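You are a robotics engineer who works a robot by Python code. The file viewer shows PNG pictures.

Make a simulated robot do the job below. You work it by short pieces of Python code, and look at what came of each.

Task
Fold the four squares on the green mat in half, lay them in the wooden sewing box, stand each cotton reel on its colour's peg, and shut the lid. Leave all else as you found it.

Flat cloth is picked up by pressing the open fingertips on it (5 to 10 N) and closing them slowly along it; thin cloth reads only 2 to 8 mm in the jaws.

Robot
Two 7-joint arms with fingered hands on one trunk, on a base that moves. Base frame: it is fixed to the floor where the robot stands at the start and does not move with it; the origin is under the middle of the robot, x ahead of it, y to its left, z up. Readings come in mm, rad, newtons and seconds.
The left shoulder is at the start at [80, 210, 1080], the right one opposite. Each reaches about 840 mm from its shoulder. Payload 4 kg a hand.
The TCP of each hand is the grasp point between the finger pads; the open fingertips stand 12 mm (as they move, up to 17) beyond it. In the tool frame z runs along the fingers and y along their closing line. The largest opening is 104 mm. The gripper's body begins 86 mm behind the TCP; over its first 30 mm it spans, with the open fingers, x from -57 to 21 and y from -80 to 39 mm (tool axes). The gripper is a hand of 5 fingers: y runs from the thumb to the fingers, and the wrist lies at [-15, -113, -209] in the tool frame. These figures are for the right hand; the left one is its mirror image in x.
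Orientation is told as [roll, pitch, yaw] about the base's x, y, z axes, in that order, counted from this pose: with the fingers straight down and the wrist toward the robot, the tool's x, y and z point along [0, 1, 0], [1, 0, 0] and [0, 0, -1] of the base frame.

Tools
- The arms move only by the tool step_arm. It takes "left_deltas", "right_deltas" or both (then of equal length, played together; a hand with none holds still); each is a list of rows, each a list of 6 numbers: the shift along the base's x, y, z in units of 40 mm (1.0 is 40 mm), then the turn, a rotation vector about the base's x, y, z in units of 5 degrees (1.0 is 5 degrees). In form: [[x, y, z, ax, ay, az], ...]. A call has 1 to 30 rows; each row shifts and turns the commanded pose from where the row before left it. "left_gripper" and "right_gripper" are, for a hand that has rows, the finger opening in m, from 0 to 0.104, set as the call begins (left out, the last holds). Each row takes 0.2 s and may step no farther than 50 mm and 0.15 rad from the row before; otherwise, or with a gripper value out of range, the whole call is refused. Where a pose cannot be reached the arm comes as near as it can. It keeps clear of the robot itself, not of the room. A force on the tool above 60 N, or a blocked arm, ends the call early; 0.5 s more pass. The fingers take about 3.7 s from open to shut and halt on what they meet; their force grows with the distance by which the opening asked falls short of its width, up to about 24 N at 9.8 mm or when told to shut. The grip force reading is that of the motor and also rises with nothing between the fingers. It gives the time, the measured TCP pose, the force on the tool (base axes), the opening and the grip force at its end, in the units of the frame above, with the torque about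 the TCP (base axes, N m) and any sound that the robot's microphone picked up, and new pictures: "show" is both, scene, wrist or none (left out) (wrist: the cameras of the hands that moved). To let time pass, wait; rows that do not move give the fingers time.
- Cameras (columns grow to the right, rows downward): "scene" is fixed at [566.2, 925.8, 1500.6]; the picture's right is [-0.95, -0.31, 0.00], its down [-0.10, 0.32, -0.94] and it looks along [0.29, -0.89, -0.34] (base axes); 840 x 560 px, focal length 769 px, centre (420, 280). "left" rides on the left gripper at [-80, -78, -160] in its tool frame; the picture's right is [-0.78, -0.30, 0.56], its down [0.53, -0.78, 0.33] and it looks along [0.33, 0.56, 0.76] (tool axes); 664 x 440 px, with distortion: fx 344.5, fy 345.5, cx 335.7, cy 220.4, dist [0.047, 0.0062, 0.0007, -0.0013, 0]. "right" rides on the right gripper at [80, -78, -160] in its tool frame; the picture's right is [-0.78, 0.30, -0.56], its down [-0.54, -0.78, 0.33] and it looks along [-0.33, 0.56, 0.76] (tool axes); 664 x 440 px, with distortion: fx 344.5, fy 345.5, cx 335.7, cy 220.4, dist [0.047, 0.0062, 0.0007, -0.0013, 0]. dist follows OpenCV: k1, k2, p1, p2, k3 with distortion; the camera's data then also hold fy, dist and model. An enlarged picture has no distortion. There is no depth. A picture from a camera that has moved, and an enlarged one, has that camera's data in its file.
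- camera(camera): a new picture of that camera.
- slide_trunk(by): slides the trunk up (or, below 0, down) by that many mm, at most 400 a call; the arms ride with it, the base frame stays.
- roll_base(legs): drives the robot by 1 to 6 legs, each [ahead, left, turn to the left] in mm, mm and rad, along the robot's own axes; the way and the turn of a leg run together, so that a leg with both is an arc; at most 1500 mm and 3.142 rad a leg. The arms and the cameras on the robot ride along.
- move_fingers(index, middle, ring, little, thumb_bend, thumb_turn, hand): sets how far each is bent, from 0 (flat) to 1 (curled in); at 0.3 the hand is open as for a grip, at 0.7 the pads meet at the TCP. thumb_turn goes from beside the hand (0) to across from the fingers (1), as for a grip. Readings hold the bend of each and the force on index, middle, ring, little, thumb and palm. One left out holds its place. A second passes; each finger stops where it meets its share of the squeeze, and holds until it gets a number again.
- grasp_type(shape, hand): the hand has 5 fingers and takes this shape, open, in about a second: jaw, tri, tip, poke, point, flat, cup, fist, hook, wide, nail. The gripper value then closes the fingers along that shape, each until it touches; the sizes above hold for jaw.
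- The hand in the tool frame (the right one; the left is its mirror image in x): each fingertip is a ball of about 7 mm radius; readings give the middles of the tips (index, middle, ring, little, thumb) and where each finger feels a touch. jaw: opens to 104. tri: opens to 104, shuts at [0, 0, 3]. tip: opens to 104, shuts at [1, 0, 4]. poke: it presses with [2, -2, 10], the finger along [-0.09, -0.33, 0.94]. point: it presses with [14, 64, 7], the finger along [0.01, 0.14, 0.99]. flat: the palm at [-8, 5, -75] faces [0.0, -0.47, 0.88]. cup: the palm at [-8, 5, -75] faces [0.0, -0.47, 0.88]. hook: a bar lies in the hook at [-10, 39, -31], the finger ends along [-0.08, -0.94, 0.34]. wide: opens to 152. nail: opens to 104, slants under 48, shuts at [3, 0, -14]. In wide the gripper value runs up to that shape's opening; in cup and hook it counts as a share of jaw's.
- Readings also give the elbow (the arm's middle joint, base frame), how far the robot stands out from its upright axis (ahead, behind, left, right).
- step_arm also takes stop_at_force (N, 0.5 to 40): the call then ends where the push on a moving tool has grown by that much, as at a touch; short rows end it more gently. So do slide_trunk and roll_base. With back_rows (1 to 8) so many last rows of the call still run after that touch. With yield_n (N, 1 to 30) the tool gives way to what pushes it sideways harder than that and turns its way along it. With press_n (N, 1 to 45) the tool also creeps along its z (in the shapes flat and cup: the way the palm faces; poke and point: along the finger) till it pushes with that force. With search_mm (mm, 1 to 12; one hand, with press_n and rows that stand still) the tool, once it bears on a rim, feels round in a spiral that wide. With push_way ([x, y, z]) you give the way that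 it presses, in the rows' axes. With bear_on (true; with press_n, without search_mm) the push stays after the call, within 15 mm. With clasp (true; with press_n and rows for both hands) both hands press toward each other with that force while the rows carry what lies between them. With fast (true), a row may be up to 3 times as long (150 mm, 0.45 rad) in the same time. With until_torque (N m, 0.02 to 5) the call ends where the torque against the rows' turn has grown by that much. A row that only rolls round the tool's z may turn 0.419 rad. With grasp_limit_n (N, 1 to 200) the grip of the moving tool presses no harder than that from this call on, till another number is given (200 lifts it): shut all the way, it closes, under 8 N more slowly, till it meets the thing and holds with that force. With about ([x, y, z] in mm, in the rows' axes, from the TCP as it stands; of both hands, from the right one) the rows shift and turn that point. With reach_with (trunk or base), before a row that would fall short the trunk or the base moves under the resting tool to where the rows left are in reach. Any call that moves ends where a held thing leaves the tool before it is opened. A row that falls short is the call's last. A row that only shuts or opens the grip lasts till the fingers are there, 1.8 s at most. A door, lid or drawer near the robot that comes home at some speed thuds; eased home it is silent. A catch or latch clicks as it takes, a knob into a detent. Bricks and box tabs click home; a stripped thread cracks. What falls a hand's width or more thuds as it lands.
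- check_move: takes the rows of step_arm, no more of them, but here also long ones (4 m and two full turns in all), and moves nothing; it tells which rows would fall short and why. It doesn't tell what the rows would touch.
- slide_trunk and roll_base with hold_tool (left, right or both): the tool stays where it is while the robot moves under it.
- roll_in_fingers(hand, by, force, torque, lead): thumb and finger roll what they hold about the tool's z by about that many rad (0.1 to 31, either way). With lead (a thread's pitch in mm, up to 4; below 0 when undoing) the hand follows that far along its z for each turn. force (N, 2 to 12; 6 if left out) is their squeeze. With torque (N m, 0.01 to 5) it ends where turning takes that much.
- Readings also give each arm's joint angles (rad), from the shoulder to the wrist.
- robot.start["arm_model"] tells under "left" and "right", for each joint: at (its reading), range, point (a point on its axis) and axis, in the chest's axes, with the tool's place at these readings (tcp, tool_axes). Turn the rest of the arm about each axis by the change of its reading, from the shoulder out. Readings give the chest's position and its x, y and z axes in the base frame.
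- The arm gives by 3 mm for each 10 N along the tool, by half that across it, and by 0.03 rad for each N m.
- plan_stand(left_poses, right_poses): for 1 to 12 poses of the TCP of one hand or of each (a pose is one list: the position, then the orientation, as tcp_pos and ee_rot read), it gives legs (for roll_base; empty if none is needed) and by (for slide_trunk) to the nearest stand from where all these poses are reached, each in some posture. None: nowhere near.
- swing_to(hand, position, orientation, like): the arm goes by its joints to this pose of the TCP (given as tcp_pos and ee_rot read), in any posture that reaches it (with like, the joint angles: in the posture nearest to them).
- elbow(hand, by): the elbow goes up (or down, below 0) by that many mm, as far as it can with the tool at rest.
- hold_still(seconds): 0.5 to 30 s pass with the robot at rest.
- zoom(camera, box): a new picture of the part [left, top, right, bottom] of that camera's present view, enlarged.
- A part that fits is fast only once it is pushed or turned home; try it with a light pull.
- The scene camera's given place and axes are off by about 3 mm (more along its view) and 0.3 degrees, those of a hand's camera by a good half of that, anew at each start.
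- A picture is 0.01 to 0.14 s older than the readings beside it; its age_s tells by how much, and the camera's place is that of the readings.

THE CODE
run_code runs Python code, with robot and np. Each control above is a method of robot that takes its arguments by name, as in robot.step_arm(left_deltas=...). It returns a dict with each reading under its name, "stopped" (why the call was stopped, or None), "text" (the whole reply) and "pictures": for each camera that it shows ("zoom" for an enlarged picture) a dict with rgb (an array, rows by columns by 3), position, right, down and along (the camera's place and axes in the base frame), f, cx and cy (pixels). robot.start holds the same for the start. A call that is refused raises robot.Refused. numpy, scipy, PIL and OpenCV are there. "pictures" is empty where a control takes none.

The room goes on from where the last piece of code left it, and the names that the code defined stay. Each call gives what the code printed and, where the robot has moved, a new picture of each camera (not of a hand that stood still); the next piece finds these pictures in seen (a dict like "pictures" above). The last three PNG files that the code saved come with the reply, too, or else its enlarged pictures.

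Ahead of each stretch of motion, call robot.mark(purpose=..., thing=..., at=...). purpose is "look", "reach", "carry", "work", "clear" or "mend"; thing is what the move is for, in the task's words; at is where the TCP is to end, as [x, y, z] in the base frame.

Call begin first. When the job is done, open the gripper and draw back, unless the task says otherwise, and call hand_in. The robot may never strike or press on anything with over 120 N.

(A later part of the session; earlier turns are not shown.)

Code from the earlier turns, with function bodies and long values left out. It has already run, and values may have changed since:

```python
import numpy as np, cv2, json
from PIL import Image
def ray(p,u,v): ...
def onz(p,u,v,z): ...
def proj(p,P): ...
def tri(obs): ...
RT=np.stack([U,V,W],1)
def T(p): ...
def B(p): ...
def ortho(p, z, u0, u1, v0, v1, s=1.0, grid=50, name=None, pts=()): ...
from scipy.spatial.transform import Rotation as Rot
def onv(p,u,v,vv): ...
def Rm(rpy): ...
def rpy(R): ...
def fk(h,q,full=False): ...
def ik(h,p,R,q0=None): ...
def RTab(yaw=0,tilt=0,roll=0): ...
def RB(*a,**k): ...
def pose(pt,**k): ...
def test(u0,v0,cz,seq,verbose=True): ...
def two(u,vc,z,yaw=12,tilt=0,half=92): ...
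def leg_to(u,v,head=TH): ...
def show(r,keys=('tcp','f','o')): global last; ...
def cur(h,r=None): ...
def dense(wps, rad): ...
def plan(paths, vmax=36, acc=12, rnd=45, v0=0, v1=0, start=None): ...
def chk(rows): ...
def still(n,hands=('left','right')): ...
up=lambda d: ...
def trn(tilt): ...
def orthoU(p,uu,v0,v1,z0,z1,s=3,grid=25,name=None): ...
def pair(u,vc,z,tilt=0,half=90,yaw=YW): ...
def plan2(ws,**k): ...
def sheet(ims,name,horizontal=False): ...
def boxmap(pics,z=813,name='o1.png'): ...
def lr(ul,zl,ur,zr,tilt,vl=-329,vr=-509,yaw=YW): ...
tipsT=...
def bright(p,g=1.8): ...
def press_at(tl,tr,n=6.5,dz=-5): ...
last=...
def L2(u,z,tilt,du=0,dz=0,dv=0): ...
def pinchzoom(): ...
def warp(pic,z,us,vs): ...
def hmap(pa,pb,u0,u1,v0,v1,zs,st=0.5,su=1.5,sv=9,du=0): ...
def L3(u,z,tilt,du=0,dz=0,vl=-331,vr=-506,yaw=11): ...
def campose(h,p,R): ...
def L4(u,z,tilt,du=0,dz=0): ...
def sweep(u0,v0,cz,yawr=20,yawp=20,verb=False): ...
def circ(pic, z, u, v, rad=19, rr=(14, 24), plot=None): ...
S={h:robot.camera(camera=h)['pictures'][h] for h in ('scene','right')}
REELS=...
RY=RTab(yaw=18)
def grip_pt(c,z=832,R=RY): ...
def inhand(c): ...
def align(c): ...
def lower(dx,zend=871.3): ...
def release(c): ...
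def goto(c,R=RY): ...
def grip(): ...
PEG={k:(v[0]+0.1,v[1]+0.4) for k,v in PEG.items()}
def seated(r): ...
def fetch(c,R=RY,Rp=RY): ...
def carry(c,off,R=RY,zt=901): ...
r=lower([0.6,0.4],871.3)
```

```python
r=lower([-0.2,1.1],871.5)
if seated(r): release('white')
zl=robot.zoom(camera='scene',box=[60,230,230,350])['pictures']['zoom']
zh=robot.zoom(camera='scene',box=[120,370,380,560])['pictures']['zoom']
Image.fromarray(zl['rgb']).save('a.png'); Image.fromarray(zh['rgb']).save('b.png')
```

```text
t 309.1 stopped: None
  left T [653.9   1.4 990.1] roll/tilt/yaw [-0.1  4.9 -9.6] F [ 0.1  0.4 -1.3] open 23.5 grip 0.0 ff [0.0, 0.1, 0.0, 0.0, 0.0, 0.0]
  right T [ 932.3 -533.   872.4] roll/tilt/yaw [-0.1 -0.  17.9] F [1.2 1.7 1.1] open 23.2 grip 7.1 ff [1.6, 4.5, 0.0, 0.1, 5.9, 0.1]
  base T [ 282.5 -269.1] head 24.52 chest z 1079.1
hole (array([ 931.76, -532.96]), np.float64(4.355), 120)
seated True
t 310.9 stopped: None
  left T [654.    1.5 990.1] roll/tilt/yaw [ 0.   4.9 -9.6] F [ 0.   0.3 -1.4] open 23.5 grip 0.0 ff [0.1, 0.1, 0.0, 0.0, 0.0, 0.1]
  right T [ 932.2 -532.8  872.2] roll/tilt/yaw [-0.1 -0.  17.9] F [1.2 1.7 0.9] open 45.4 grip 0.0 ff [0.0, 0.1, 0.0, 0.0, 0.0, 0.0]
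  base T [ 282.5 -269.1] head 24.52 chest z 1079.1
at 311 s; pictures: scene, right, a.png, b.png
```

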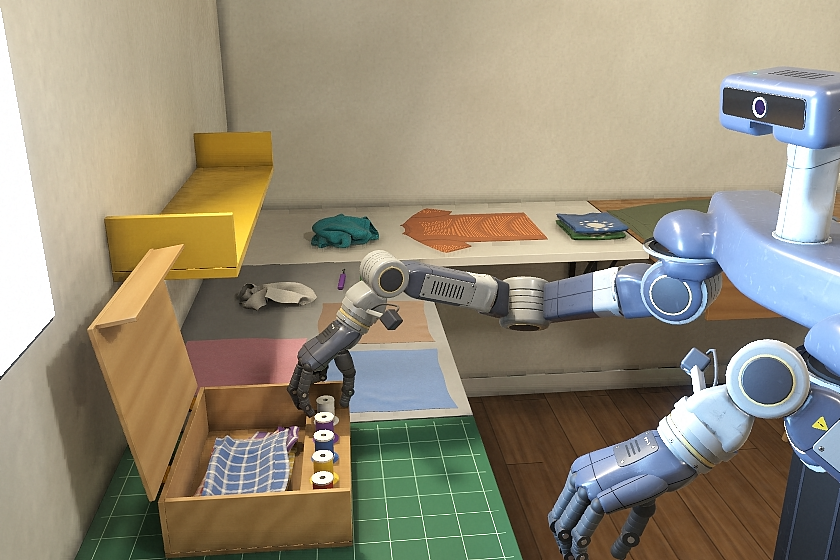

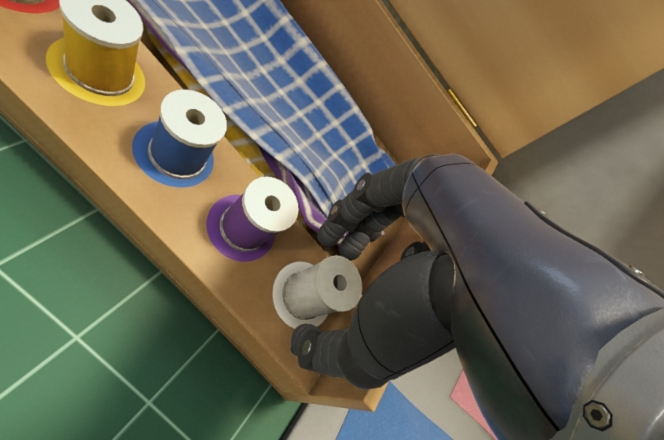

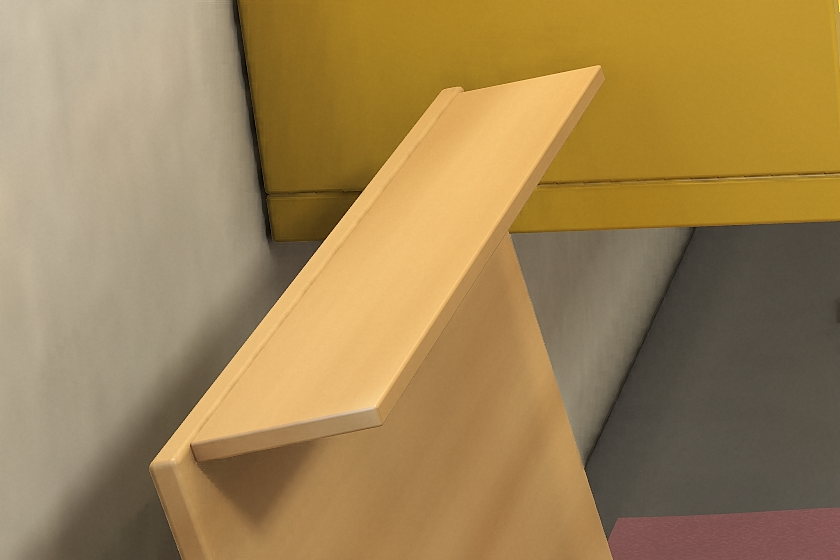

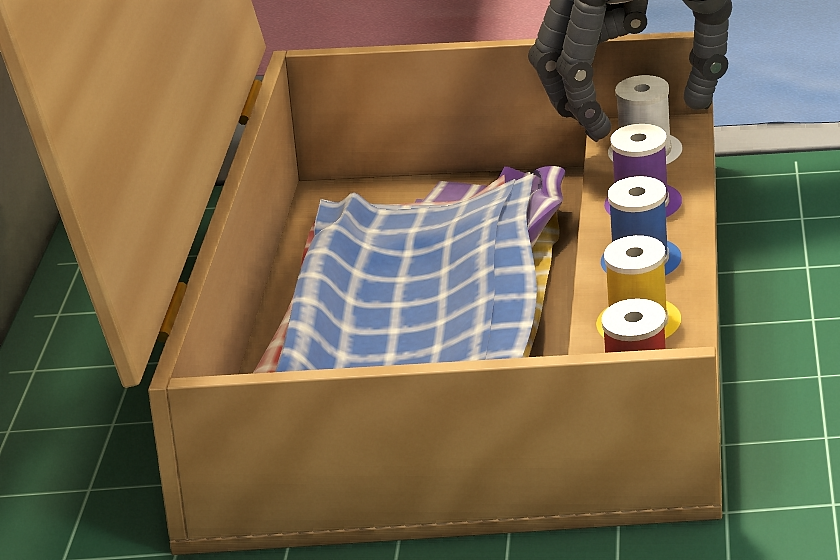

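```python
for n,px,vv in (('board outer top L',(150,468),-263),('board inner top L',(178,460),-263),('flap root outer L',(191,445),-272),('flap root inner L',(197,462),-272),('flap tip outer L',(378,408),-272),('flap tip inner L',(383,425),-272),
                ('board outer top R',(444,89),-580),('board inner top R',(464,87),-580),('flap tip outer R',(600,65),-571),('flap tip inner R',(605,79),-571)):
    print(n,np.round(onv(zl,*px,vv),1))
for n,px,vv in (('board outer bottom L',(122,387),-263),('board inner bottom L',(140,385),-263),('back wall outer top L',(149,390),-263),('back wall inner top L',(167,388),-263),('side front top L',(715,358),-263),('side front bottom',(722,518),-263),('back bottom',(170,555),-263),
                ('hinge L near',(168,335),-300),('hinge L far',(181,286),-345),('hinge R near',(244,122),-500),('back wall outer top R',(273,52),-580),('side front top R',(713,33),-580)):
    print(n,np.round(onv(zh,*px,vv),1))
zq=robot.zoom(camera='right',box=[400,60,560,200])['pictures']['zoom']
Image.fromarray(bright(zq,1.3)['rgb']).save('a.png')
sheet([Image.fromarray(robot.zoom(camera='scene',box=[130,440,200,520])['pictures']['zoom']['rgb'])],'b.png')
```

```text
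board outer top L [1198.7 -263.  1138.6]
board inner top L [1191.6 -263.  1140.5]
flap root outer L [1190.9 -272.  1140.8]
flap root inner L [1190.1 -272.  1136. ]
flap tip outer L [1143.6 -272.  1148.9]
flap tip inner L [1142.9 -272.  1144.2]
board outer top R [1194.3 -580.  1140.5]
board inner top R [1187.7 -580.  1141. ]
flap tip outer R [1140.7 -571.  1149.9]
flap tip inner R [1139.5 -571.  1145. ]
board outer bottom L [1155.8 -263.   896.1]
board inner bottom L [1148.  -263.   896.5]
back wall outer top L [1144.5 -263.   893.6]
back wall inner top L [1136.8 -263.   894.1]
side front top L [ 896.5 -263.   891.6]
side front bottom [ 895.9 -263.   804.1]
back bottom [1145.1 -263.   805.2]
hinge L near [1143.4 -300.   896.6]
hinge L far [1146.7 -345.   893.4]
hinge R near [1143.6 -500.   894.4]
back wall outer top R [1140.9 -580.   894.7]
side front top R [ 890.6 -580.   893. ]
at 311 s; pictures: a.png, b.png
```

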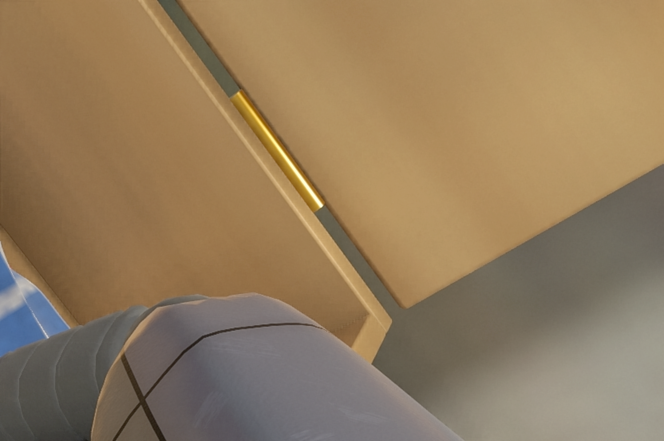

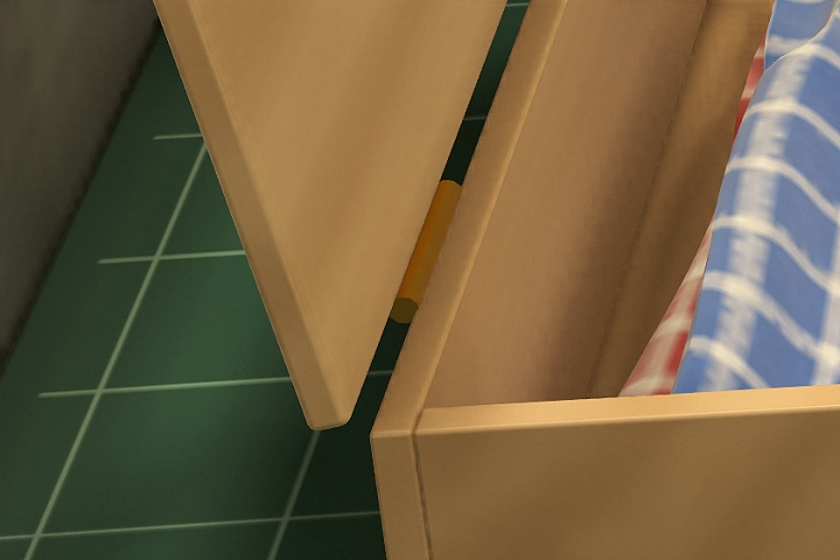

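```python
HG=np.array([1145.8,893.5]); VLID=-393.5
def lidpt(th,a,n):
    t=np.radians(th); return HG+a*np.array([-np.cos(t),np.sin(t)])+n*np.array([np.sin(t),np.cos(t)])
def yz(phi):
    f=np.radians(phi); return np.array([np.cos(f),np.sin(f)]),np.array([np.sin(f),-np.cos(f)])
def tcp_for(th,phi,s,op):
    y,z=yz(phi); w=(op+14)/2
    tip=lidpt(th,247.5,-48)-8.5*y+s*z
    return tip+w*y-2*z,tip,tip+2*w*y+2*z
def inlid(th,p):
    t=np.radians(th); d=p-HG; return np.array([d@[-np.cos(t),np.sin(t)],d@[np.sin(t),np.cos(t)]])
KEY=[(98,13,37,64),(90,18,34,64),(80,24,31,64),(70,30,28,64),(55,38,25,84),(40,45,22,84),(25,51,19,84),(12,55,17,84),(6,56,15,84)]
q=np.array(last['right_joint angles'])
for u0 in (380,410):
    q=np.array(last['right_joint angles'])
    for th,phi,s,op in [(None,10,0,0)]+KEY:
        if th is None: p=np.array([1150,1185.]); tip=f=p; th=100
        else: p,tip,f=tcp_for(th,phi,s,op)
        q,e=ik('right',np.array([p[0],VLID,p[1]])-[u0+5,-269,1079],RTab(tilt=phi),q)
        pts=fk('right',q,True)[2]+[u0+5,-269,1079]
        print(u0,th,phi,'tcp',np.round(p),'thumb',np.round(tip),'finger(a,n)',np.round(inlid(th,f)),'e %.1f'%e,q,'elbow',np.round(pts[3]),'wrist',np.round(pts[5]),'r %.0f'%np.linalg.norm(pts[5]-pts[1]))
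print('shelf',np.round(T(ray(S['scene'],108,218)[0]))); 
o,d=ray(S['scene'],106,217); o=T(o); d=T(d); print(o+d*(1262-o[0])/d[0])
```

```text
380 100 10 tcp [1150. 1185.] thumb [1150. 1185.] finger(a,n) [288. -46.] e 12.5 [-0.11  2.05 -1.14  0.04  1.04 -1.21  0.15] elbow [ 732. -468. 1210.] wrist [ 986. -411. 1360.] r 599
380 98 13 tcp [1170. 1118.] thumb [1133. 1107.] finger(a,n) [236.  31.] e 0.0 [-0.07  1.92 -1.15  0.12  1.03 -1.11  0.19] elbow [ 747. -478. 1174.] wrist [1013. -409. 1296.] r 596
380 90 18 tcp [1137. 1120.] thumb [1100. 1106.] finger(a,n) [235.  29.] e 0.0 [ 0.22  1.82 -1.15  0.72  0.96 -1.19  0.51] elbow [ 744. -560. 1146.] wrist [ 964. -409. 1284.] r 547
380 80 24 tcp [1095. 1115.] thumb [1060. 1097.] finger(a,n) [232.  27.] e 0.0 [ 0.4   1.75 -1.15  1.13  0.85 -1.22  0.73] elbow [ 728. -610. 1126.] wrist [ 906. -409. 1260.] r 485
380 70 30 tcp [1055. 1102.] thumb [1023. 1081.] finger(a,n) [230.  26.] e 0.0 [ 0.52  1.68 -1.16  1.44  0.72 -1.24  0.91] elbow [ 712. -644. 1105.] wrist [ 853. -409. 1227.] r 424
380 55 38 tcp [1011. 1076.] thumb [ 973. 1044.] finger(a,n) [225.  43.] e 0.0 [ 0.64  1.55 -1.22  1.77  0.47 -1.27  1.1 ] elbow [ 692. -673. 1068.] wrist [ 792. -409. 1170.] r 350
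380 40 45 tcp [ 968. 1030.] thumb [935. 994.] finger(a,n) [216.  39.] e 0.0 [ 0.73  1.38 -1.37  2.01  0.14 -1.3   1.26] elbow [ 668. -690. 1020.] wrist [ 740. -409. 1098.] r 288
380 25 51 tcp [940. 975.] thumb [911. 936.] finger(a,n) [205.  34.] e 0.0 [ 0.82  1.2  -1.64  2.11 -0.27 -1.29  1.42] elbow [ 639. -698.  973.] wrist [ 706. -409. 1019.] r 261
380 12 55 tcp [929. 923.] thumb [903. 881.] finger(a,n) [195.  27.] e 0.0 [ 0.89  1.09 -1.89  2.06 -0.61 -1.26  1.61] elbow [ 617. -699.  945.] wrist [ 693. -409.  950.] r 274
380 6 56 tcp [928. 898.] thumb [902. 856.] finger(a,n) [190.  23.] e 0.0 [ 0.91  1.04 -1.97  2.01 -0.73 -1.25  1.68] elbow [ 610. -698.  936.] wrist [ 691. -409.  921.] r 288
410 100 10 tcp [1150. 1185.] thumb [1150. 1185.] finger(a,n) [288. -46.] e 0.0 [-0.03  2.03 -1.08  0.22  1.   -1.33  0.22] elbow [ 764. -489. 1206.] wrist [1002. -409. 1371.] r 592
410 98 13 tcp [1170. 1118.] thumb [1133. 1107.] finger(a,n) [236.  31.] e 0.0 [ 0.12  1.85 -1.1   0.53  0.97 -1.24  0.38] elbow [ 778. -531. 1154.] wrist [1013. -409. 1296.] r 569
410 90 18 tcp [1137. 1120.] thumb [1100. 1106.] finger(a,n) [235.  29.] e 0.0 [ 0.29  1.78 -1.09  0.92  0.91 -1.28  0.58] elbow [ 769. -582. 1135.] wrist [ 964. -409. 1284.] r 520
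410 80 24 tcp [1095. 1115.] thumb [1060. 1097.] finger(a,n) [232.  27.] e 0.0 [ 0.44  1.72 -1.09  1.28  0.81 -1.31  0.77] elbow [ 754. -623. 1114.] wrist [ 906. -409. 1260.] r 458
410 70 30 tcp [1055. 1102.] thumb [1023. 1081.] finger(a,n) [230.  26.] e 0.0 [ 0.55  1.64 -1.1   1.57  0.69 -1.34  0.92] elbow [ 738. -652. 1092.] wrist [ 853. -409. 1227.] r 396
410 55 38 tcp [1011. 1076.] thumb [ 973. 1044.] finger(a,n) [225.  43.] e 0.0 [ 0.66  1.52 -1.17  1.88  0.46 -1.37  1.09] elbow [ 717. -677. 1057.] wrist [ 792. -409. 1170.] r 322
410 40 45 tcp [ 968. 1030.] thumb [935. 994.] finger(a,n) [216.  39.] e 0.0 [ 0.75  1.35 -1.36  2.12  0.12 -1.39  1.25] elbow [ 692. -692. 1011.] wrist [ 740. -409. 1098.] r 259
410 25 51 tcp [940. 975.] thumb [911. 936.] finger(a,n) [205.  34.] e 0.0 [ 0.85  1.19 -1.68  2.21 -0.31 -1.36  1.42] elbow [ 662. -702.  970.] wrist [ 706. -409. 1019.] r 234
410 12 55 tcp [929. 923.] thumb [903. 881.] finger(a,n) [195.  27.] e 0.0 [ 0.92  1.09 -1.97  2.15 -0.65 -1.35  1.61] elbow [ 641. -705.  948.] wrist [ 693. -409.  950.] r 250
410 6 56 tcp [928. 898.] thumb [902. 856.] finger(a,n) [190.  23.] e 0.0 [ 0.93  1.06 -2.06  2.1  -0.77 -1.34  1.69] elbow [ 636. -703.  940.] wrist [ 691. -409.  921.] r 264
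shelf [ 897.  611. 1501.]
[1262.   -606.45 1187.29]
at 311 s; pictures: none, as the robot has not moved
```

```python
p,R=cur('right')
robot.mark(purpose='reach',thing='lid of the sewing box',at=B([1169,VLID,1118]).tolist())
rows=plan({'right':[([p[0],p[1],935],R),([958,VLID,1162],RTab(tilt=22))]},vmax=38,acc=11,rnd=35)
print(np.round(plan.pts['right'][::2]).tolist()); k=robot.check_move(**rows); print(k['text'][:200])
if 'every row is in reach' in k['text']:
    r=show(robot.step_arm(**rows))
    r=show(robot.grasp_type(shape='jaw',hand='right'))
    print(np.round(tipsT('right')))
    zs=robot.zoom(camera='scene',box=[170,370,370,520])['pictures']['zoom']
```

```text
[[932.0, -533.0, 872.0], [932.0, -533.0, 898.0], [935.0, -517.0, 960.0], [942.0, -479.0, 1023.0], [949.0, -441.0, 1085.0], [956.0, -407.0, 1140.0], [958.0, -394.0, 1162.0]]
every row is in reach
right fingertips at the last pose, as now bent (base frame): [[1058.0, 57.0, 1169.0], [1065.0, 41.0, 1169.0], [1021.0, 2.0, 1212.0], [1023.0, -10.0, 1217.0], [1010.0, 25.0, 1147.
t 313.8 stopped: None
  left T [654.    1.9 990. ] roll/tilt/yaw [-0.1  4.9 -9.6] F [-0.2 -0.5 -1.5] open 23.5 grip 0.0 ff [0.0, 0.1, 0.0, 0.0, 0.0, 0.0]
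  right T [ 958.8 -393.  1162. ] roll/tilt/yaw [ 0.1 21.8  0.2] F [ 0.8  2.4 -0.7] open 45.4 grip 0.1 ff [0.0, 0.0, 0.0, 0.0, 0.0, 0.0]
  base T [ 282.5 -269.1] head 24.52 chest z 1081.2
t 314.6 stopped: None
  left T [654.    1.9 989.9] roll/tilt/yaw [-0.1  4.9 -9.6] F [-0.2 -0.4 -1.5] open 23.5 grip 0.1 ff [0.0, 0.0, 0.1, 0.1, 0.0, 0.0]
  right T [ 958.9 -393.1 1161.8] roll/tilt/yaw [ 0.1 21.8  0.2] F [ 0.8  2.5 -1. ] open 96.6 grip 0.1 ff [0.0, 0.1, 0.0, 0.0, 0.0, 0.0]
  base T [ 282.5 -269.1] head 24.52 chest z 1081.2
[[1014. -387. 1180.]
 [1014. -404. 1180.]
 [1007. -420. 1178.]
 [ 998. -437. 1192.]
 [ 904. -393. 1138.]]
at 315 s; pictures: scene, right, 471_zoom.png
```

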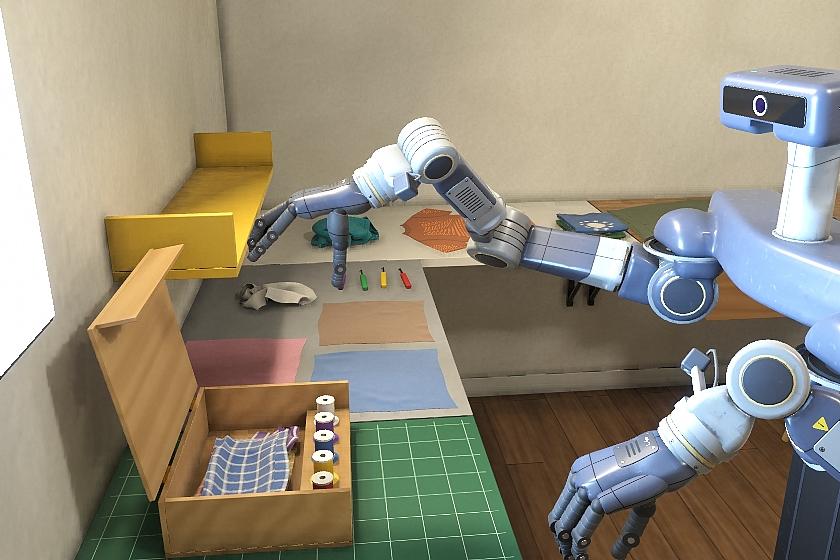

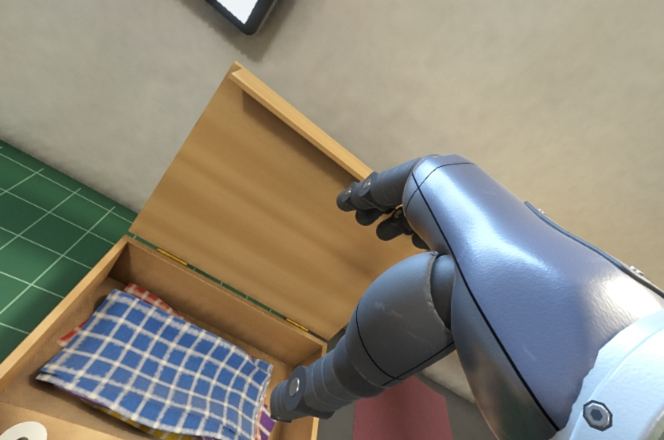

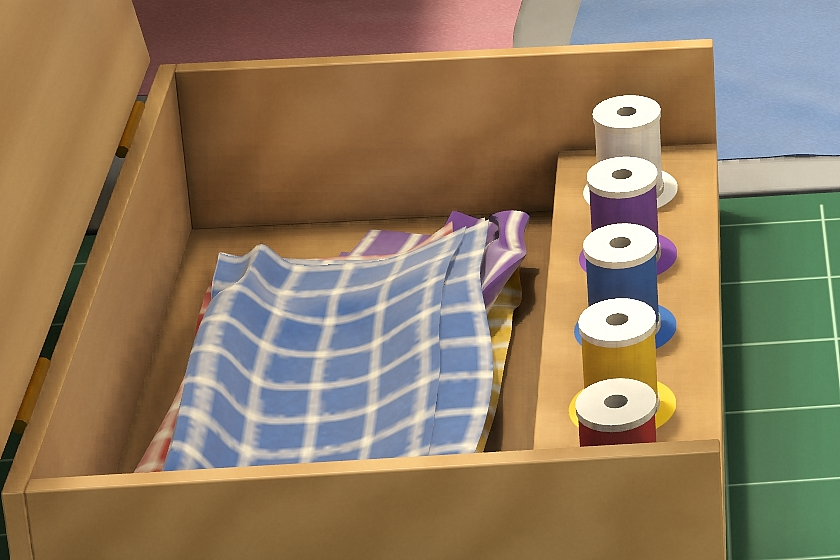

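```python
for c in PEG: print(c,circ(zs,886,*PEG[c],rr=(1.5,8))[0]-PEG[c])
lg=leg_to(414,-269); print(lg)
r=show(robot.roll_base(legs=[lg]))
p0,tip,f=tcp_for(100,15,36,72); p0=p0+[-5,0]; print(p0)
rows=plan({'right':[([1157,VLID,1156],RTab(tilt=21)),([p0[0],VLID,p0[1]],RTab(tilt=15))]},vmax=16,acc=8,rnd=18)
print(np.round(plan.pts['right']).tolist()); k=robot.check_move(**rows); print(k['text'][:400])
# clearance of tips to the open lid along the path
P=plan.pts['right']; tl=np.linspace(22,15,len(P))
for pp,ph in zip(P,tl):
    y,z=yz(ph); c=pp[[0,2]]
    print(np.round(inlid(100,c+43*y+4*z)),np.round(inlid(100,c+43*y)),np.round(inlid(100,c-45*y+2*z)),np.round(inlid(100,c-45*y-30*z)))
```

```text
red [-1.21  1.06]
yellow [-0.34  1.61]
blue [-0.24  0.51]
purple [-0.02  1.76]
white [-1.    1.93]
[131.50667640720107, -0.16484174646014535, -0.0038849917653778765]
t 318.9 stopped: None
  left T [784.2   2.4 990.1] roll/tilt/yaw [-0.1  5.  -9.5] F [-0.2 -0.6  0.2] open 23.5 grip 0.1 ff [0.0, 0.1, 0.1, 0.0, 0.0, 0.1]
  right T [1089.1 -391.9 1161.7] roll/tilt/yaw [ 0.1 21.8  0.3] F [ 1.   1.8 -0.5] open 96.9 grip 0.0 ff [0.1, 0.0, 0.1, 0.0, 0.0, 0.1]
  base T [ 413.5 -268.1] head 24.29 chest z 1081.2
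[1178.63 1121.66]
[[1089.0, -392.0, 1162.0], [1094.0, -392.0, 1161.0], [1106.0, -392.0, 1160.0], [1121.0, -393.0, 1159.0], [1135.0, -393.0, 1158.0], [1149.0, -393.0, 1155.0], [1161.0, -393.0, 1148.0], [1169.0, -394.0, 1136.0], [1176.0, -394.0, 1126.0], [1179.0, -394.0, 1122.0]]
every row is in reach
right fingertips at the last pose, as now bent (base frame): [[1287.0, 156.0, 1134.0], [1294.0, 141.0, 1133.0], [1300.0, 126.0, 1136.0], [1298.0, 107.0, 1153.0], [1185.0, 103.0, 1105.0]]
[274. -64.] [277. -66.] [ 229. -139.] [ 256. -156.]
[274. -59.] [277. -61.] [ 230. -135.] [ 257. -151.]
[274. -46.] [278. -48.] [ 231. -123.] [ 259. -139.]
[275. -32.] [278. -34.] [ 233. -109.] [ 261. -125.]
[276. -17.] [279. -19.] [235. -95.] [ 263. -111.]
[275.  -3.] [279.  -4.] [236. -81.] [264. -96.]
[269.  11.] [273.   9.] [231. -68.] [259. -83.]
[259.  21.] [262.  20.] [221. -58.] [250. -73.]
[249.  30.] [253.  28.] [213. -50.] [242. -64.]
[245.  33.] [249.  32.] [210. -47.] [239. -61.]
at 319 s; pictures: scene, right, left
```

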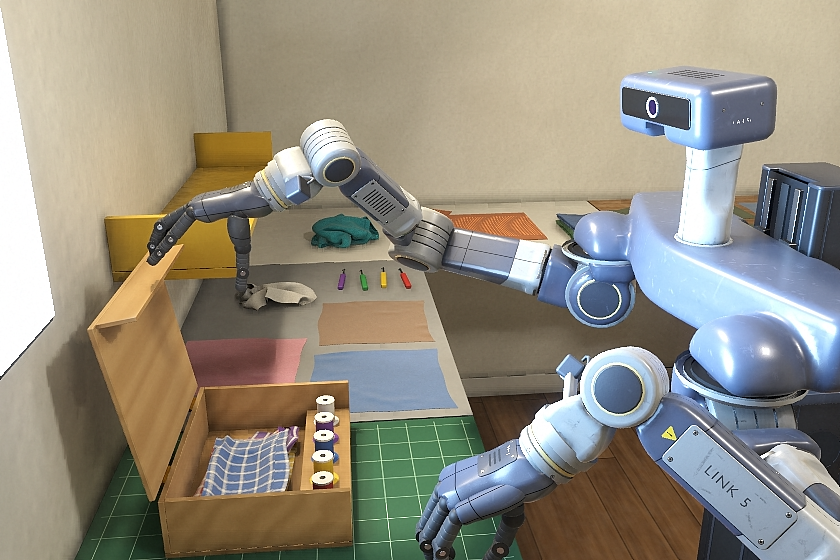

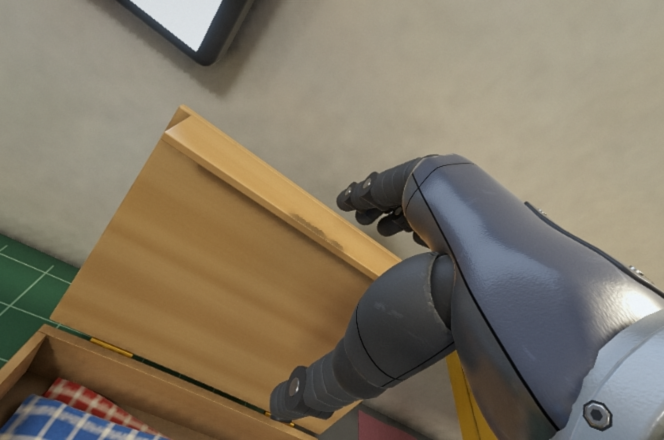

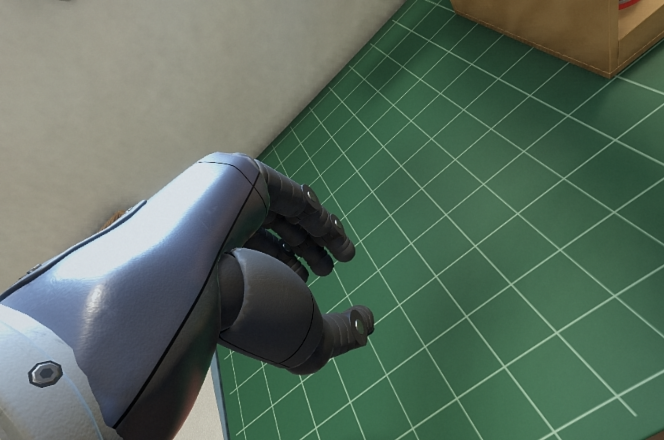

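```python
rows=plan({'right':[([1156,VLID,1154],RTab(tilt=21)),([1172,VLID,1116],RTab(tilt=15))]},vmax=17,acc=8,rnd=16)
P=plan.pts['right']; print(np.round(P).tolist())
r=show(robot.step_arm(**rows,right_gripper=0.068))
t=tipsT('right'); print([np.round(inlid(100,x[[0,2]])).tolist() for x in t])
zl=robot.zoom(camera='scene',box=[70,190,280,340])['pictures']['zoom']
zq=robot.zoom(camera='right',box=[200,130,440,400])['pictures']['zoom']
```

```text
[[1089.0, -392.0, 1162.0], [1095.0, -392.0, 1161.0], [1108.0, -392.0, 1160.0], [1125.0, -393.0, 1158.0], [1142.0, -393.0, 1156.0], [1156.0, -393.0, 1148.0], [1165.0, -394.0, 1134.0], [1170.0, -394.0, 1121.0], [1172.0, -394.0, 1116.0]]
t 323.1 stopped: None
  left T [784.3   2.6 990. ] roll/tilt/yaw [-0.1  4.9 -9.5] F [ 0.1 -0.   0.3] open 23.5 grip 0.1 ff [0.0, 0.0, 0.0, 0.0, 0.0, 0.1]
  right T [1172.4 -393.1 1115.5] roll/tilt/yaw [-0. 15. -0.] F [-1.   2.8  0.2] open 68.6 grip 0.0 ff [0.0, 0.0, 0.1, 0.1, 0.0, 0.0]
  base T [ 413.5 -268.1] head 24.29 chest z 1081.2
[[237.0, 27.0], [237.0, 27.0], [241.0, 26.0], [254.0, 21.0], [203.0, -49.0]]
at 323 s; pictures: scene, right, 477_zoom.png, 478_zoom.png
```

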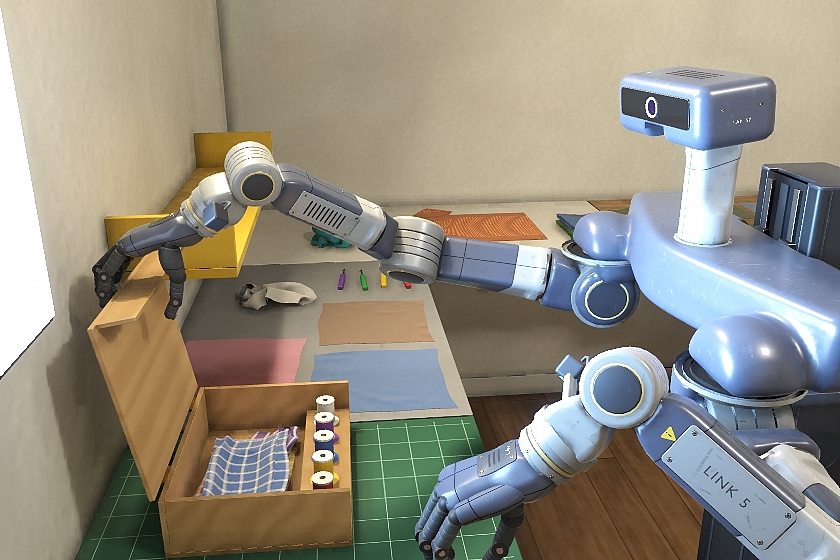

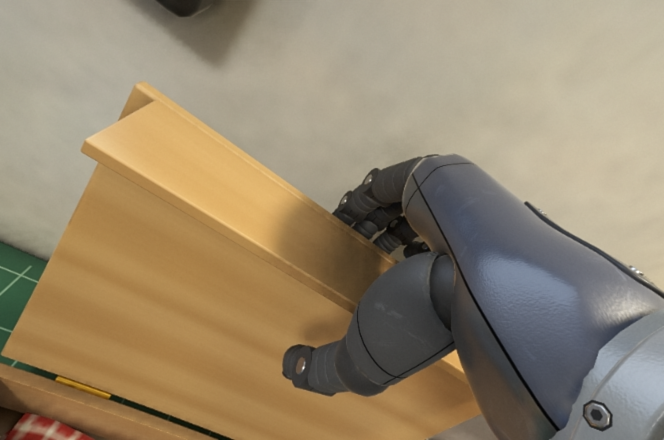

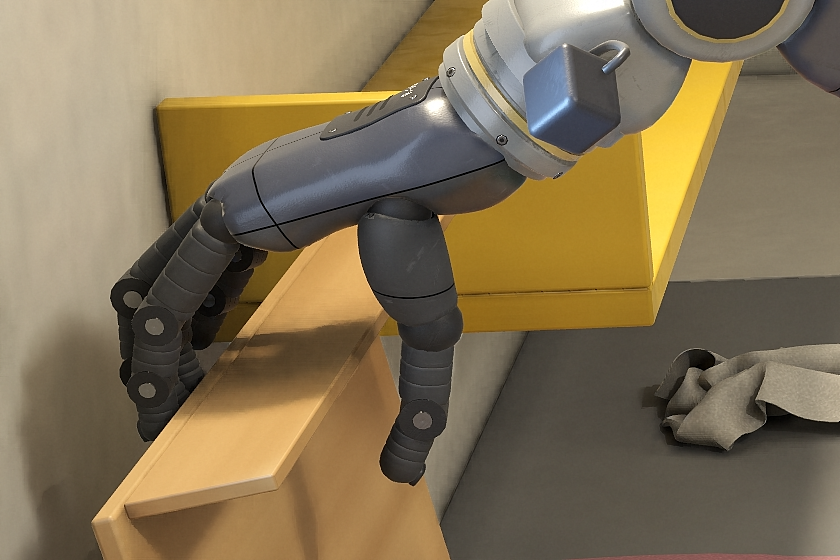

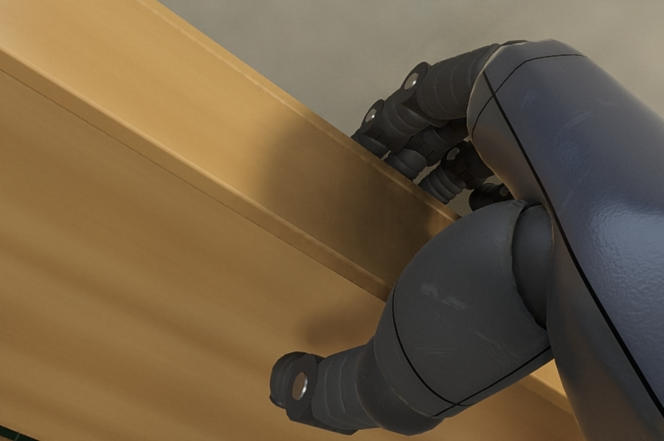

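```python
p,R=cur('right')
for n,px in (('thumb tip',(402,462)),('IP',(422,420)),('prox inner',(400,375)),('MCP',(431,327)),('MCP inner',(398,325)),('idx DIP',(147,390)),('idx PIP',(154,326))):
    X=onv(zl,*px,-393 if 'idx' not in n else -387); print(n,np.round(R.T@(X-p)),np.round(inlid(100,X[[0,2]])))
def lidwp(th,phi,s,op):
    c=tcp_for(th,phi,s,op)[0]; return ([c[0],VLID,c[1]],RTab(tilt=phi))
K1=[(90,20,36,68),(80,25,33,68),(72,29,30,68)]
for k in K1: 
    c,tip,f=tcp_for(*k); print(k,np.round(c),np.round(inlid(k[0],f)))
robot.mark(purpose='work',thing='lid of the sewing box',at=B([925,VLID,895]).tolist())
rows=plan({'right':[lidwp(*k) for k in K1]},vmax=12,acc=4,rnd=20)
print(len(rows['right_deltas'])); k=robot.check_move(**rows); print(k['text'][:60])
r=show(robot.step_arm(**rows))
zl=robot.zoom(camera='scene',box=[130,190,340,340])['pictures']['zoom']
```

```text
thumb tip [  0. -42.   0.] [205. -50.]
IP [  0. -47. -17.] [219. -62.]
prox inner [  0. -36. -33.] [238. -59.]
MCP [  0. -44. -54.] [253. -75.]
MCP inner [  0. -33. -52.] [256. -64.]
idx DIP [  6.  47. -10.] [253.  26.]
idx PIP [  6.  48. -35.] [275.  17.]
(90, 20, 36, 68) [1140. 1120.] [237.  34.]
(80, 25, 33, 68) [1098. 1115.] [233.  32.]
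(72, 29, 30, 68) [1066. 1105.] [230.  30.]
12
every row is in reach
right fingertips at the last pose, as 
t 325.9 stopped: None
  left T [784.4   2.4 990. ] roll/tilt/yaw [-0.1  4.9 -9.5] F [-0.   0.1 -0.2] open 23.5 grip 0.1 ff [0.1, 0.1, 0.0, 0.0, 0.1, 0.0]
  right T [1065.1 -393.7 1105.6] roll/tilt/yaw [-0.1 29.  -0. ] F [-0.   3.1  0.6] open 68.3 grip 0.1 ff [0.0, 0.9, 0.0, 0.1, 0.9, 0.1]
  base T [ 413.5 -268.1] head 24.29 chest z 1080.6
at 326 s; pictures: scene, right, 482_zoom.png
```

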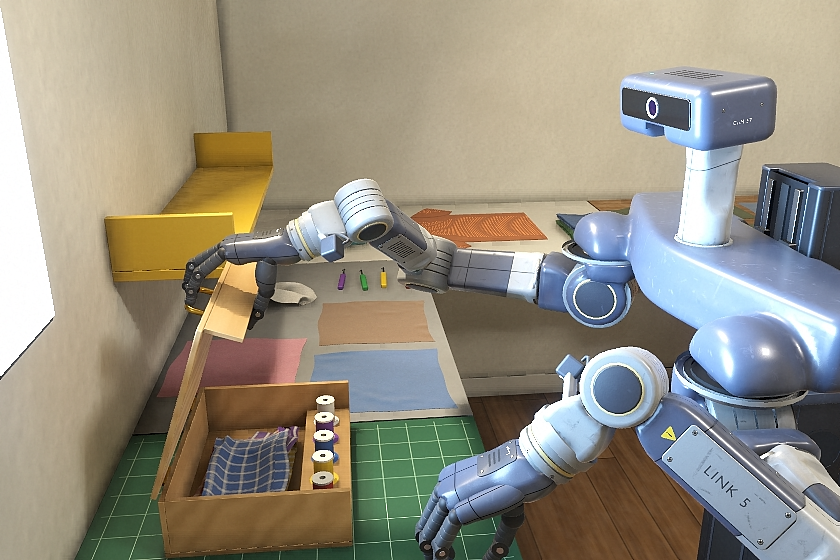

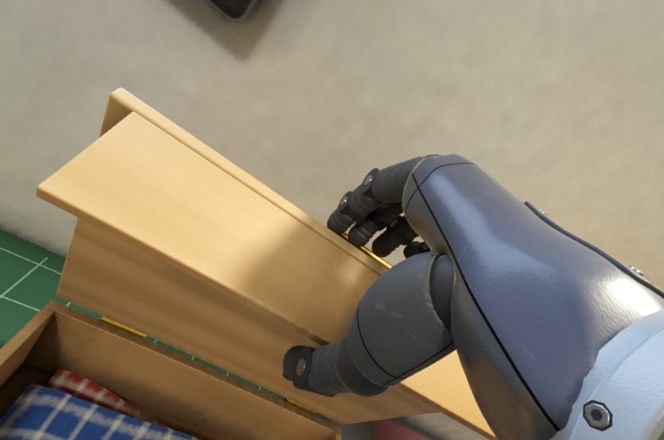

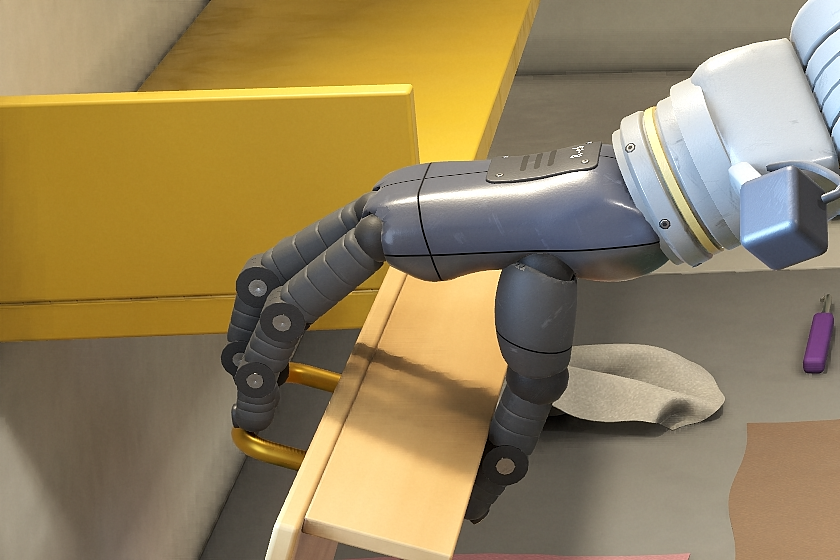

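```python
zl=robot.zoom(camera='scene',box=[165,255,285,355])['pictures']['zoom']
zq=robot.zoom(camera='right',box=[300,180,440,300])['pictures']['zoom']
print(np.round(tipsT('right'),1)); print([np.round(inlid(72,x[[0,2]])).tolist() for x in tipsT('right')])
print({k:v for k,v in last.items() if 'touch' in k})
print(last['text'][-900:])
Image.fromarray(bright(zl,1.3)['rgb']).save('a.png'); Image.fromarray(bright(zq,1.3)['rgb']).save('b.png')
```

```text
[[1103.5 -387.9 1122.2]
 [1103.6 -404.5 1122.9]
 [1101.9 -420.5 1126.1]
 [1097.4 -436.1 1138.9]
 [1029.7 -393.8 1083.2]]
[[231.0, 30.0], [231.0, 31.0], [235.0, 30.0], [248.0, 30.0], [216.0, -52.0]]
{'right_touch': [None, [-9.0, 40.7, 12.2], None, None, [0.3, -37.9, -21.7]]}
1132.7, 79.5, 1105.6]
right_ee_rot: [-0.002, -0.506, 0.424]
right_force: [-1.3, 2.8, 0.6]
right_moment: [-0.08, 0.08, -0.26]
right_opening: 68.3
right_grip_force: 0.1
right_shape: jaw
right_bend: [0.44, 0.44, 0.44, 0.44, 0.44, 0.99]
right_finger forces: [0.0, 0.9, 0.0, 0.1, 0.9, 0.1]
right_fingertips: [[5.8, 41.7, 4.1], [-10.8, 42.1, 3.6], [-26.8, 42.2, 0.0], [-42.5, 44.4, -13.4], [-0.1, -41.8, 2.5]]
right_touch: [-, [-9.0, 40.7, 12.2], -, -, [0.3, -37.9, -21.7]]
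right_joint angles: [0.504, 1.595, -1.019, 1.531, 0.648, -1.386, 0.84]
right_elbow: [945.0, -274.0, 1077.0]
right joints allow a turn about the tool's z of: [1.745, -2.094]
trunk travel left (down, up): [-456.0, 384.0]
robot x, y, heading: [487.2, -74.2, 0.424]
stands out: [700.0, 270.0, 580.0, 440.0]
chest position: [489.7, -73.5, 1080.6]
chest axes: [[0.9111, 0.4122, -0.0021], [-0.4122, 0.9111, -0.0007], [0.0016, 0.0015, 1.0]]
at 326 s; pictures: a.png, b.png
```

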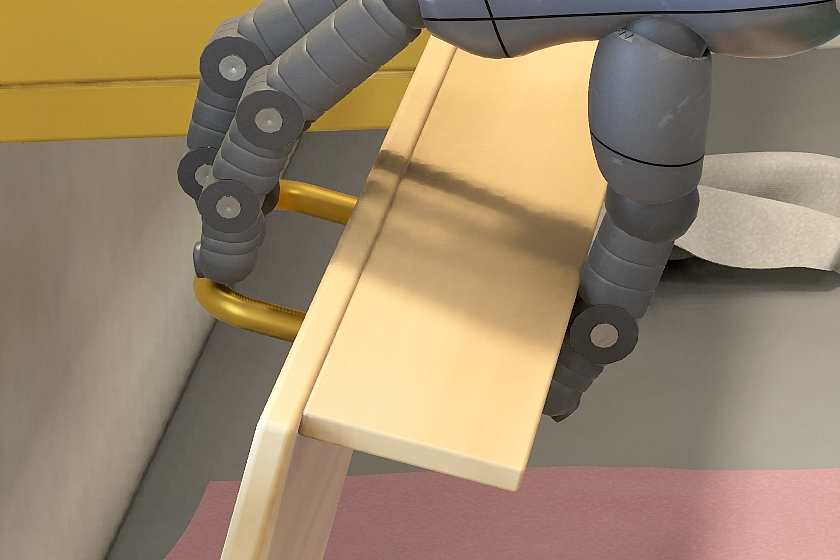

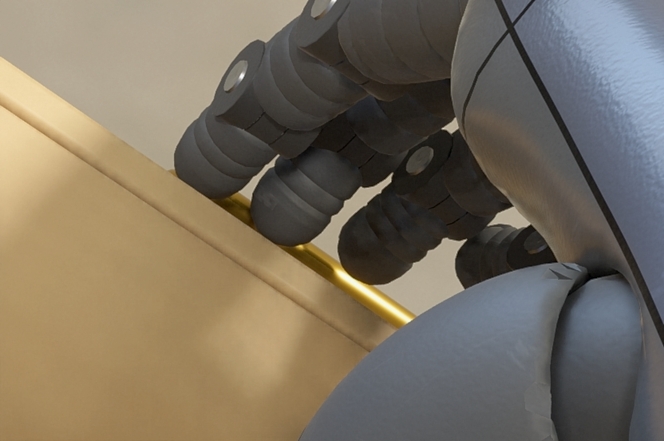

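```python
K2=[(62,34,23,104),(50,40,21,104),(38,47,20,104),(25,54,18,104),(13,58,16,104)]
for k in K2+[(6,60,14,104)]: 
    c,tip,f=tcp_for(*k); y,z=yz(k[1]); print(k,np.round(c),'thumb',np.round(tip),'finger',np.round(inlid(k[0],f)),'PIP',np.round(inlid(k[0],f-4*y-43*z)))
rows=plan({'right':[lidwp(*k) for k in K2]},vmax=18,acc=3.5,rnd=25)
print(len(rows['right_deltas'])); k=robot.check_move(**rows); print(k['text'][:60])
if 'every row is in reach' in k['text']:
    r=show(robot.step_arm(**rows,right_gripper=0.104))
    print(r['right_touch'],np.round(tipsT('right'),1),np.round(T(np.array(r['right_elbow']))))
    zl=robot.zoom(camera='scene',box=[270,370,440,540])['pictures']['zoom']
    zq=robot.zoom(camera='right',box=[180,280,400,440])['pictures']['zoom']
```

```text
(62, 34, 23, 104) [1041. 1100.] thumb [ 993. 1066.] finger [234.  64.] PIP [276.  55.]
(50, 40, 21, 104) [1001. 1070.] thumb [ 957. 1031.] finger [224.  62.] PIP [267.  58.]
(38, 47, 20, 104) [ 969. 1033.] thumb [930. 988.] finger [216.  59.] PIP [259.  59.]
(25, 54, 18, 104) [944. 986.] thumb [911. 937.] finger [207.  56.] PIP [250.  60.]
(13, 58, 16, 104) [932. 938.] thumb [903. 887.] finger [195.  50.] PIP [237.  60.]
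(6, 60, 14, 104) [930. 909.] thumb [903. 857.] finger [188.  46.] PIP [229.  59.]
18
every row is in reach
right fingertips at the last pose, as 
t 330.0 stopped: None
  left T [784.4   2.3 990.1] roll/tilt/yaw [-0.1  4.9 -9.5] F [-0.6 -0.5 -1.2] open 23.5 grip 0.0 ff [0.0, 0.1, 0.0, 0.0, 0.1, 0.0]
  right T [ 932.9 -393.8  937.2] roll/tilt/yaw [ 0.1 58.   0.2] F [-0.4  3.  -1. ] open 93.0 grip 0.0 ff [0.1, 0.1, 0.0, 0.0, 2.9, 0.1]
  base T [ 413.5 -268.1] head 24.29 chest z 1080.5
[None, None, None, None, [1.3, -51.0, -15.5]] [[ 965.7 -387.9  983.9]
 [ 967.6 -404.   984.7]
 [ 964.1 -421.3  986.9]
 [ 947.1 -437.1  995.7]
 [ 902.  -392.7  887.6]] [ 614. -698.  913.]
at 330 s; pictures: scene, right, 488_zoom.png, 489_zoom.png
```

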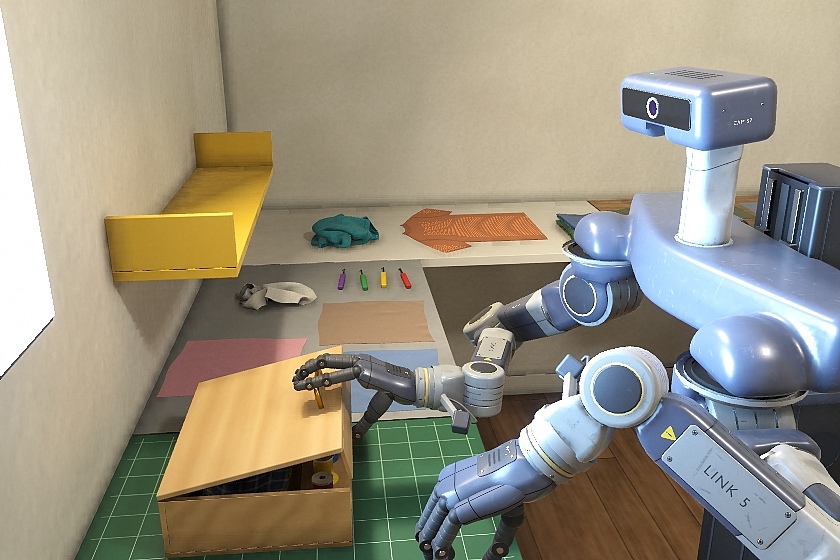

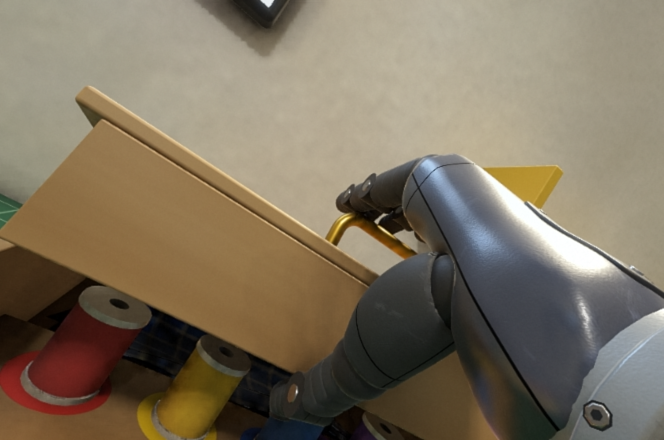

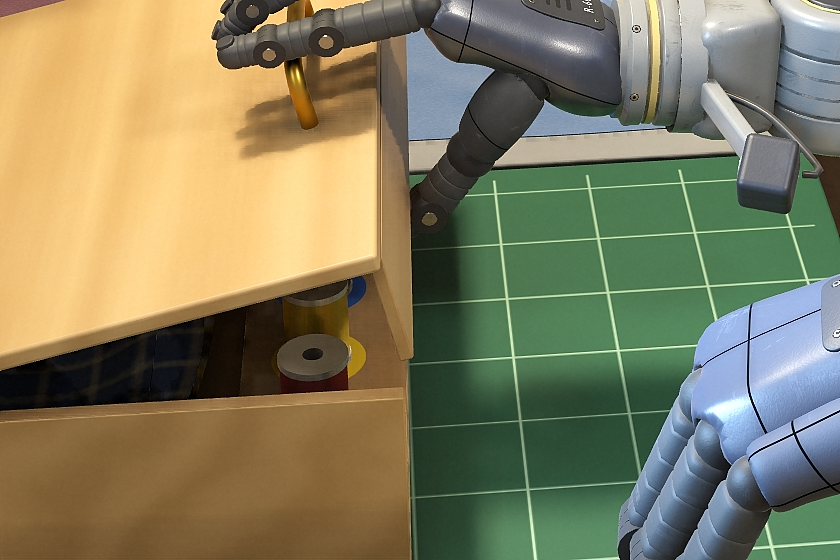

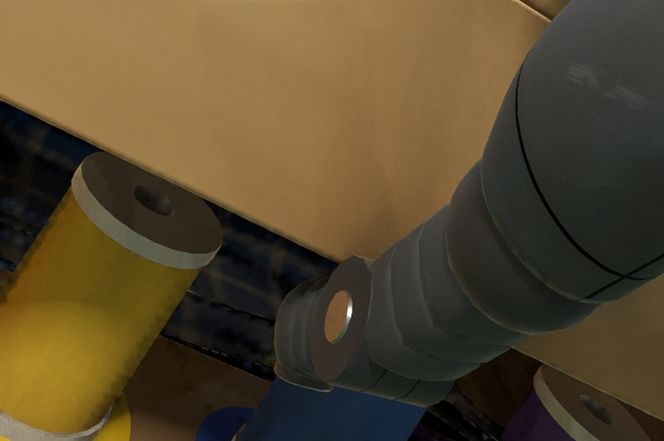

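```python
def tipwp(u,zz,phi=60):
    y,z=yz(phi); c=np.array([u,zz])+59.3*y-2*z; return ([c[0],VLID,c[1]],RTab(tilt=phi))
W=[tipwp(900,877,58.6),tipwp(899.5,867,59.3),tipwp(898.5,859),tipwp(896.5,854.5),tipwp(894,852.8),tipwp(892,852),tipwp(890.3,851),tipwp(888.8,849.7),tipwp(887.5,848.2),tipwp(886,846.7),tipwp(883.5,846),tipwp(880,847)]
W=[(np.array(a),b) for a,b in W]
pp=[cur('right')]+W
rows={'right_deltas':[list(map(float,np.r_[B(pp[i+1][0]-pp[i][0])/40,Rot.from_matrix(RT@pp[i+1][1]@pp[i][1].T@RT.T).as_rotvec()/np.radians(5)])) for i in range(len(W))]}
k=robot.check_move(**rows); print(k['text']); print(np.round(T(np.array(k['right fingertips at the last pose, as now bent (base frame)']))))
if 'every row is in reach' in k['text']:
    r=show(robot.step_arm(**rows))
    print(r['text'][:300]); print({k:v for k,v in r.items() if 'sound' in k or 'heard' in k})
    print(r['right_touch'],np.round(tipsT('right'),1),np.round(T(np.array(r['right_elbow']))))
    zl=robot.zoom(camera='scene',box=[140,370,440,560])['pictures']['zoom']
    zq=robot.zoom(camera='right',box=[180,280,400,440])['pictures']['zoom']
```

```text
every row is in reach
right fingertips at the last pose, as now bent (base frame): [[1015.0, 34.0, 948.0], [1024.0, 19.0, 949.0], [1028.0, 2.0, 951.0], [1018.0, -19.0, 959.0], [964.0, 4.0, 849.0]]
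[[ 939. -387.  948.]
 [ 941. -404.  949.]
 [ 938. -421.  951.]
 [ 920. -436.  959.]
 [ 880. -393.  849.]]
t 335.1 stopped: None
  left T [784.4   2.2 990. ] roll/tilt/yaw [-0.1  4.9 -9.5] F [-0.6 -0.5 -1.2] open 23.5 grip 0.0 ff [0.0, 0.0, 0.1, 0.0, 0.1, 0.0]
  right T [ 907.9 -393.5  899.9] roll/tilt/yaw [ 0.4 59.9 -0.5] F [1.4 3.5 1.3] open 98.3 grip 0.0 ff [0.1, 0.0, 0.0, 0.1, 0.0, 0.0]
  base T [ 413.5 -268.1] head 24.29 chest z 1080.5
['heard: thud']
t: 335.1
left_tcp_pos: [714.0, 324.8, 990.0]
left_ee_rot: [-0.002, -0.086, 0.258]
left_force: [-0.3, -0.7, -1.2]
left_moment: [0.13, -0.14, 0.04]
left_opening: 23.5
left_grip_force: 0.0
left_shape: jaw
left_bend: [0.6, 0.6, 0.6, 0.6, 0.61, 1.0]
left_finger forces: [0.0, 0.0, 0.1, 0.0, 0.1, 0.0]
left
{'heard': 'thud'}
Traceback (most recent call last):
  File "code137", line 11, in <module>
    print(r['right_touch'],np.round(tipsT('right'),1),np.round(T(np.array(r['right_elbow']))))
          ~^^^^^^^^^^^^^^^
KeyError: 'right_touch'
at 335 s; pictures: scene, right
```

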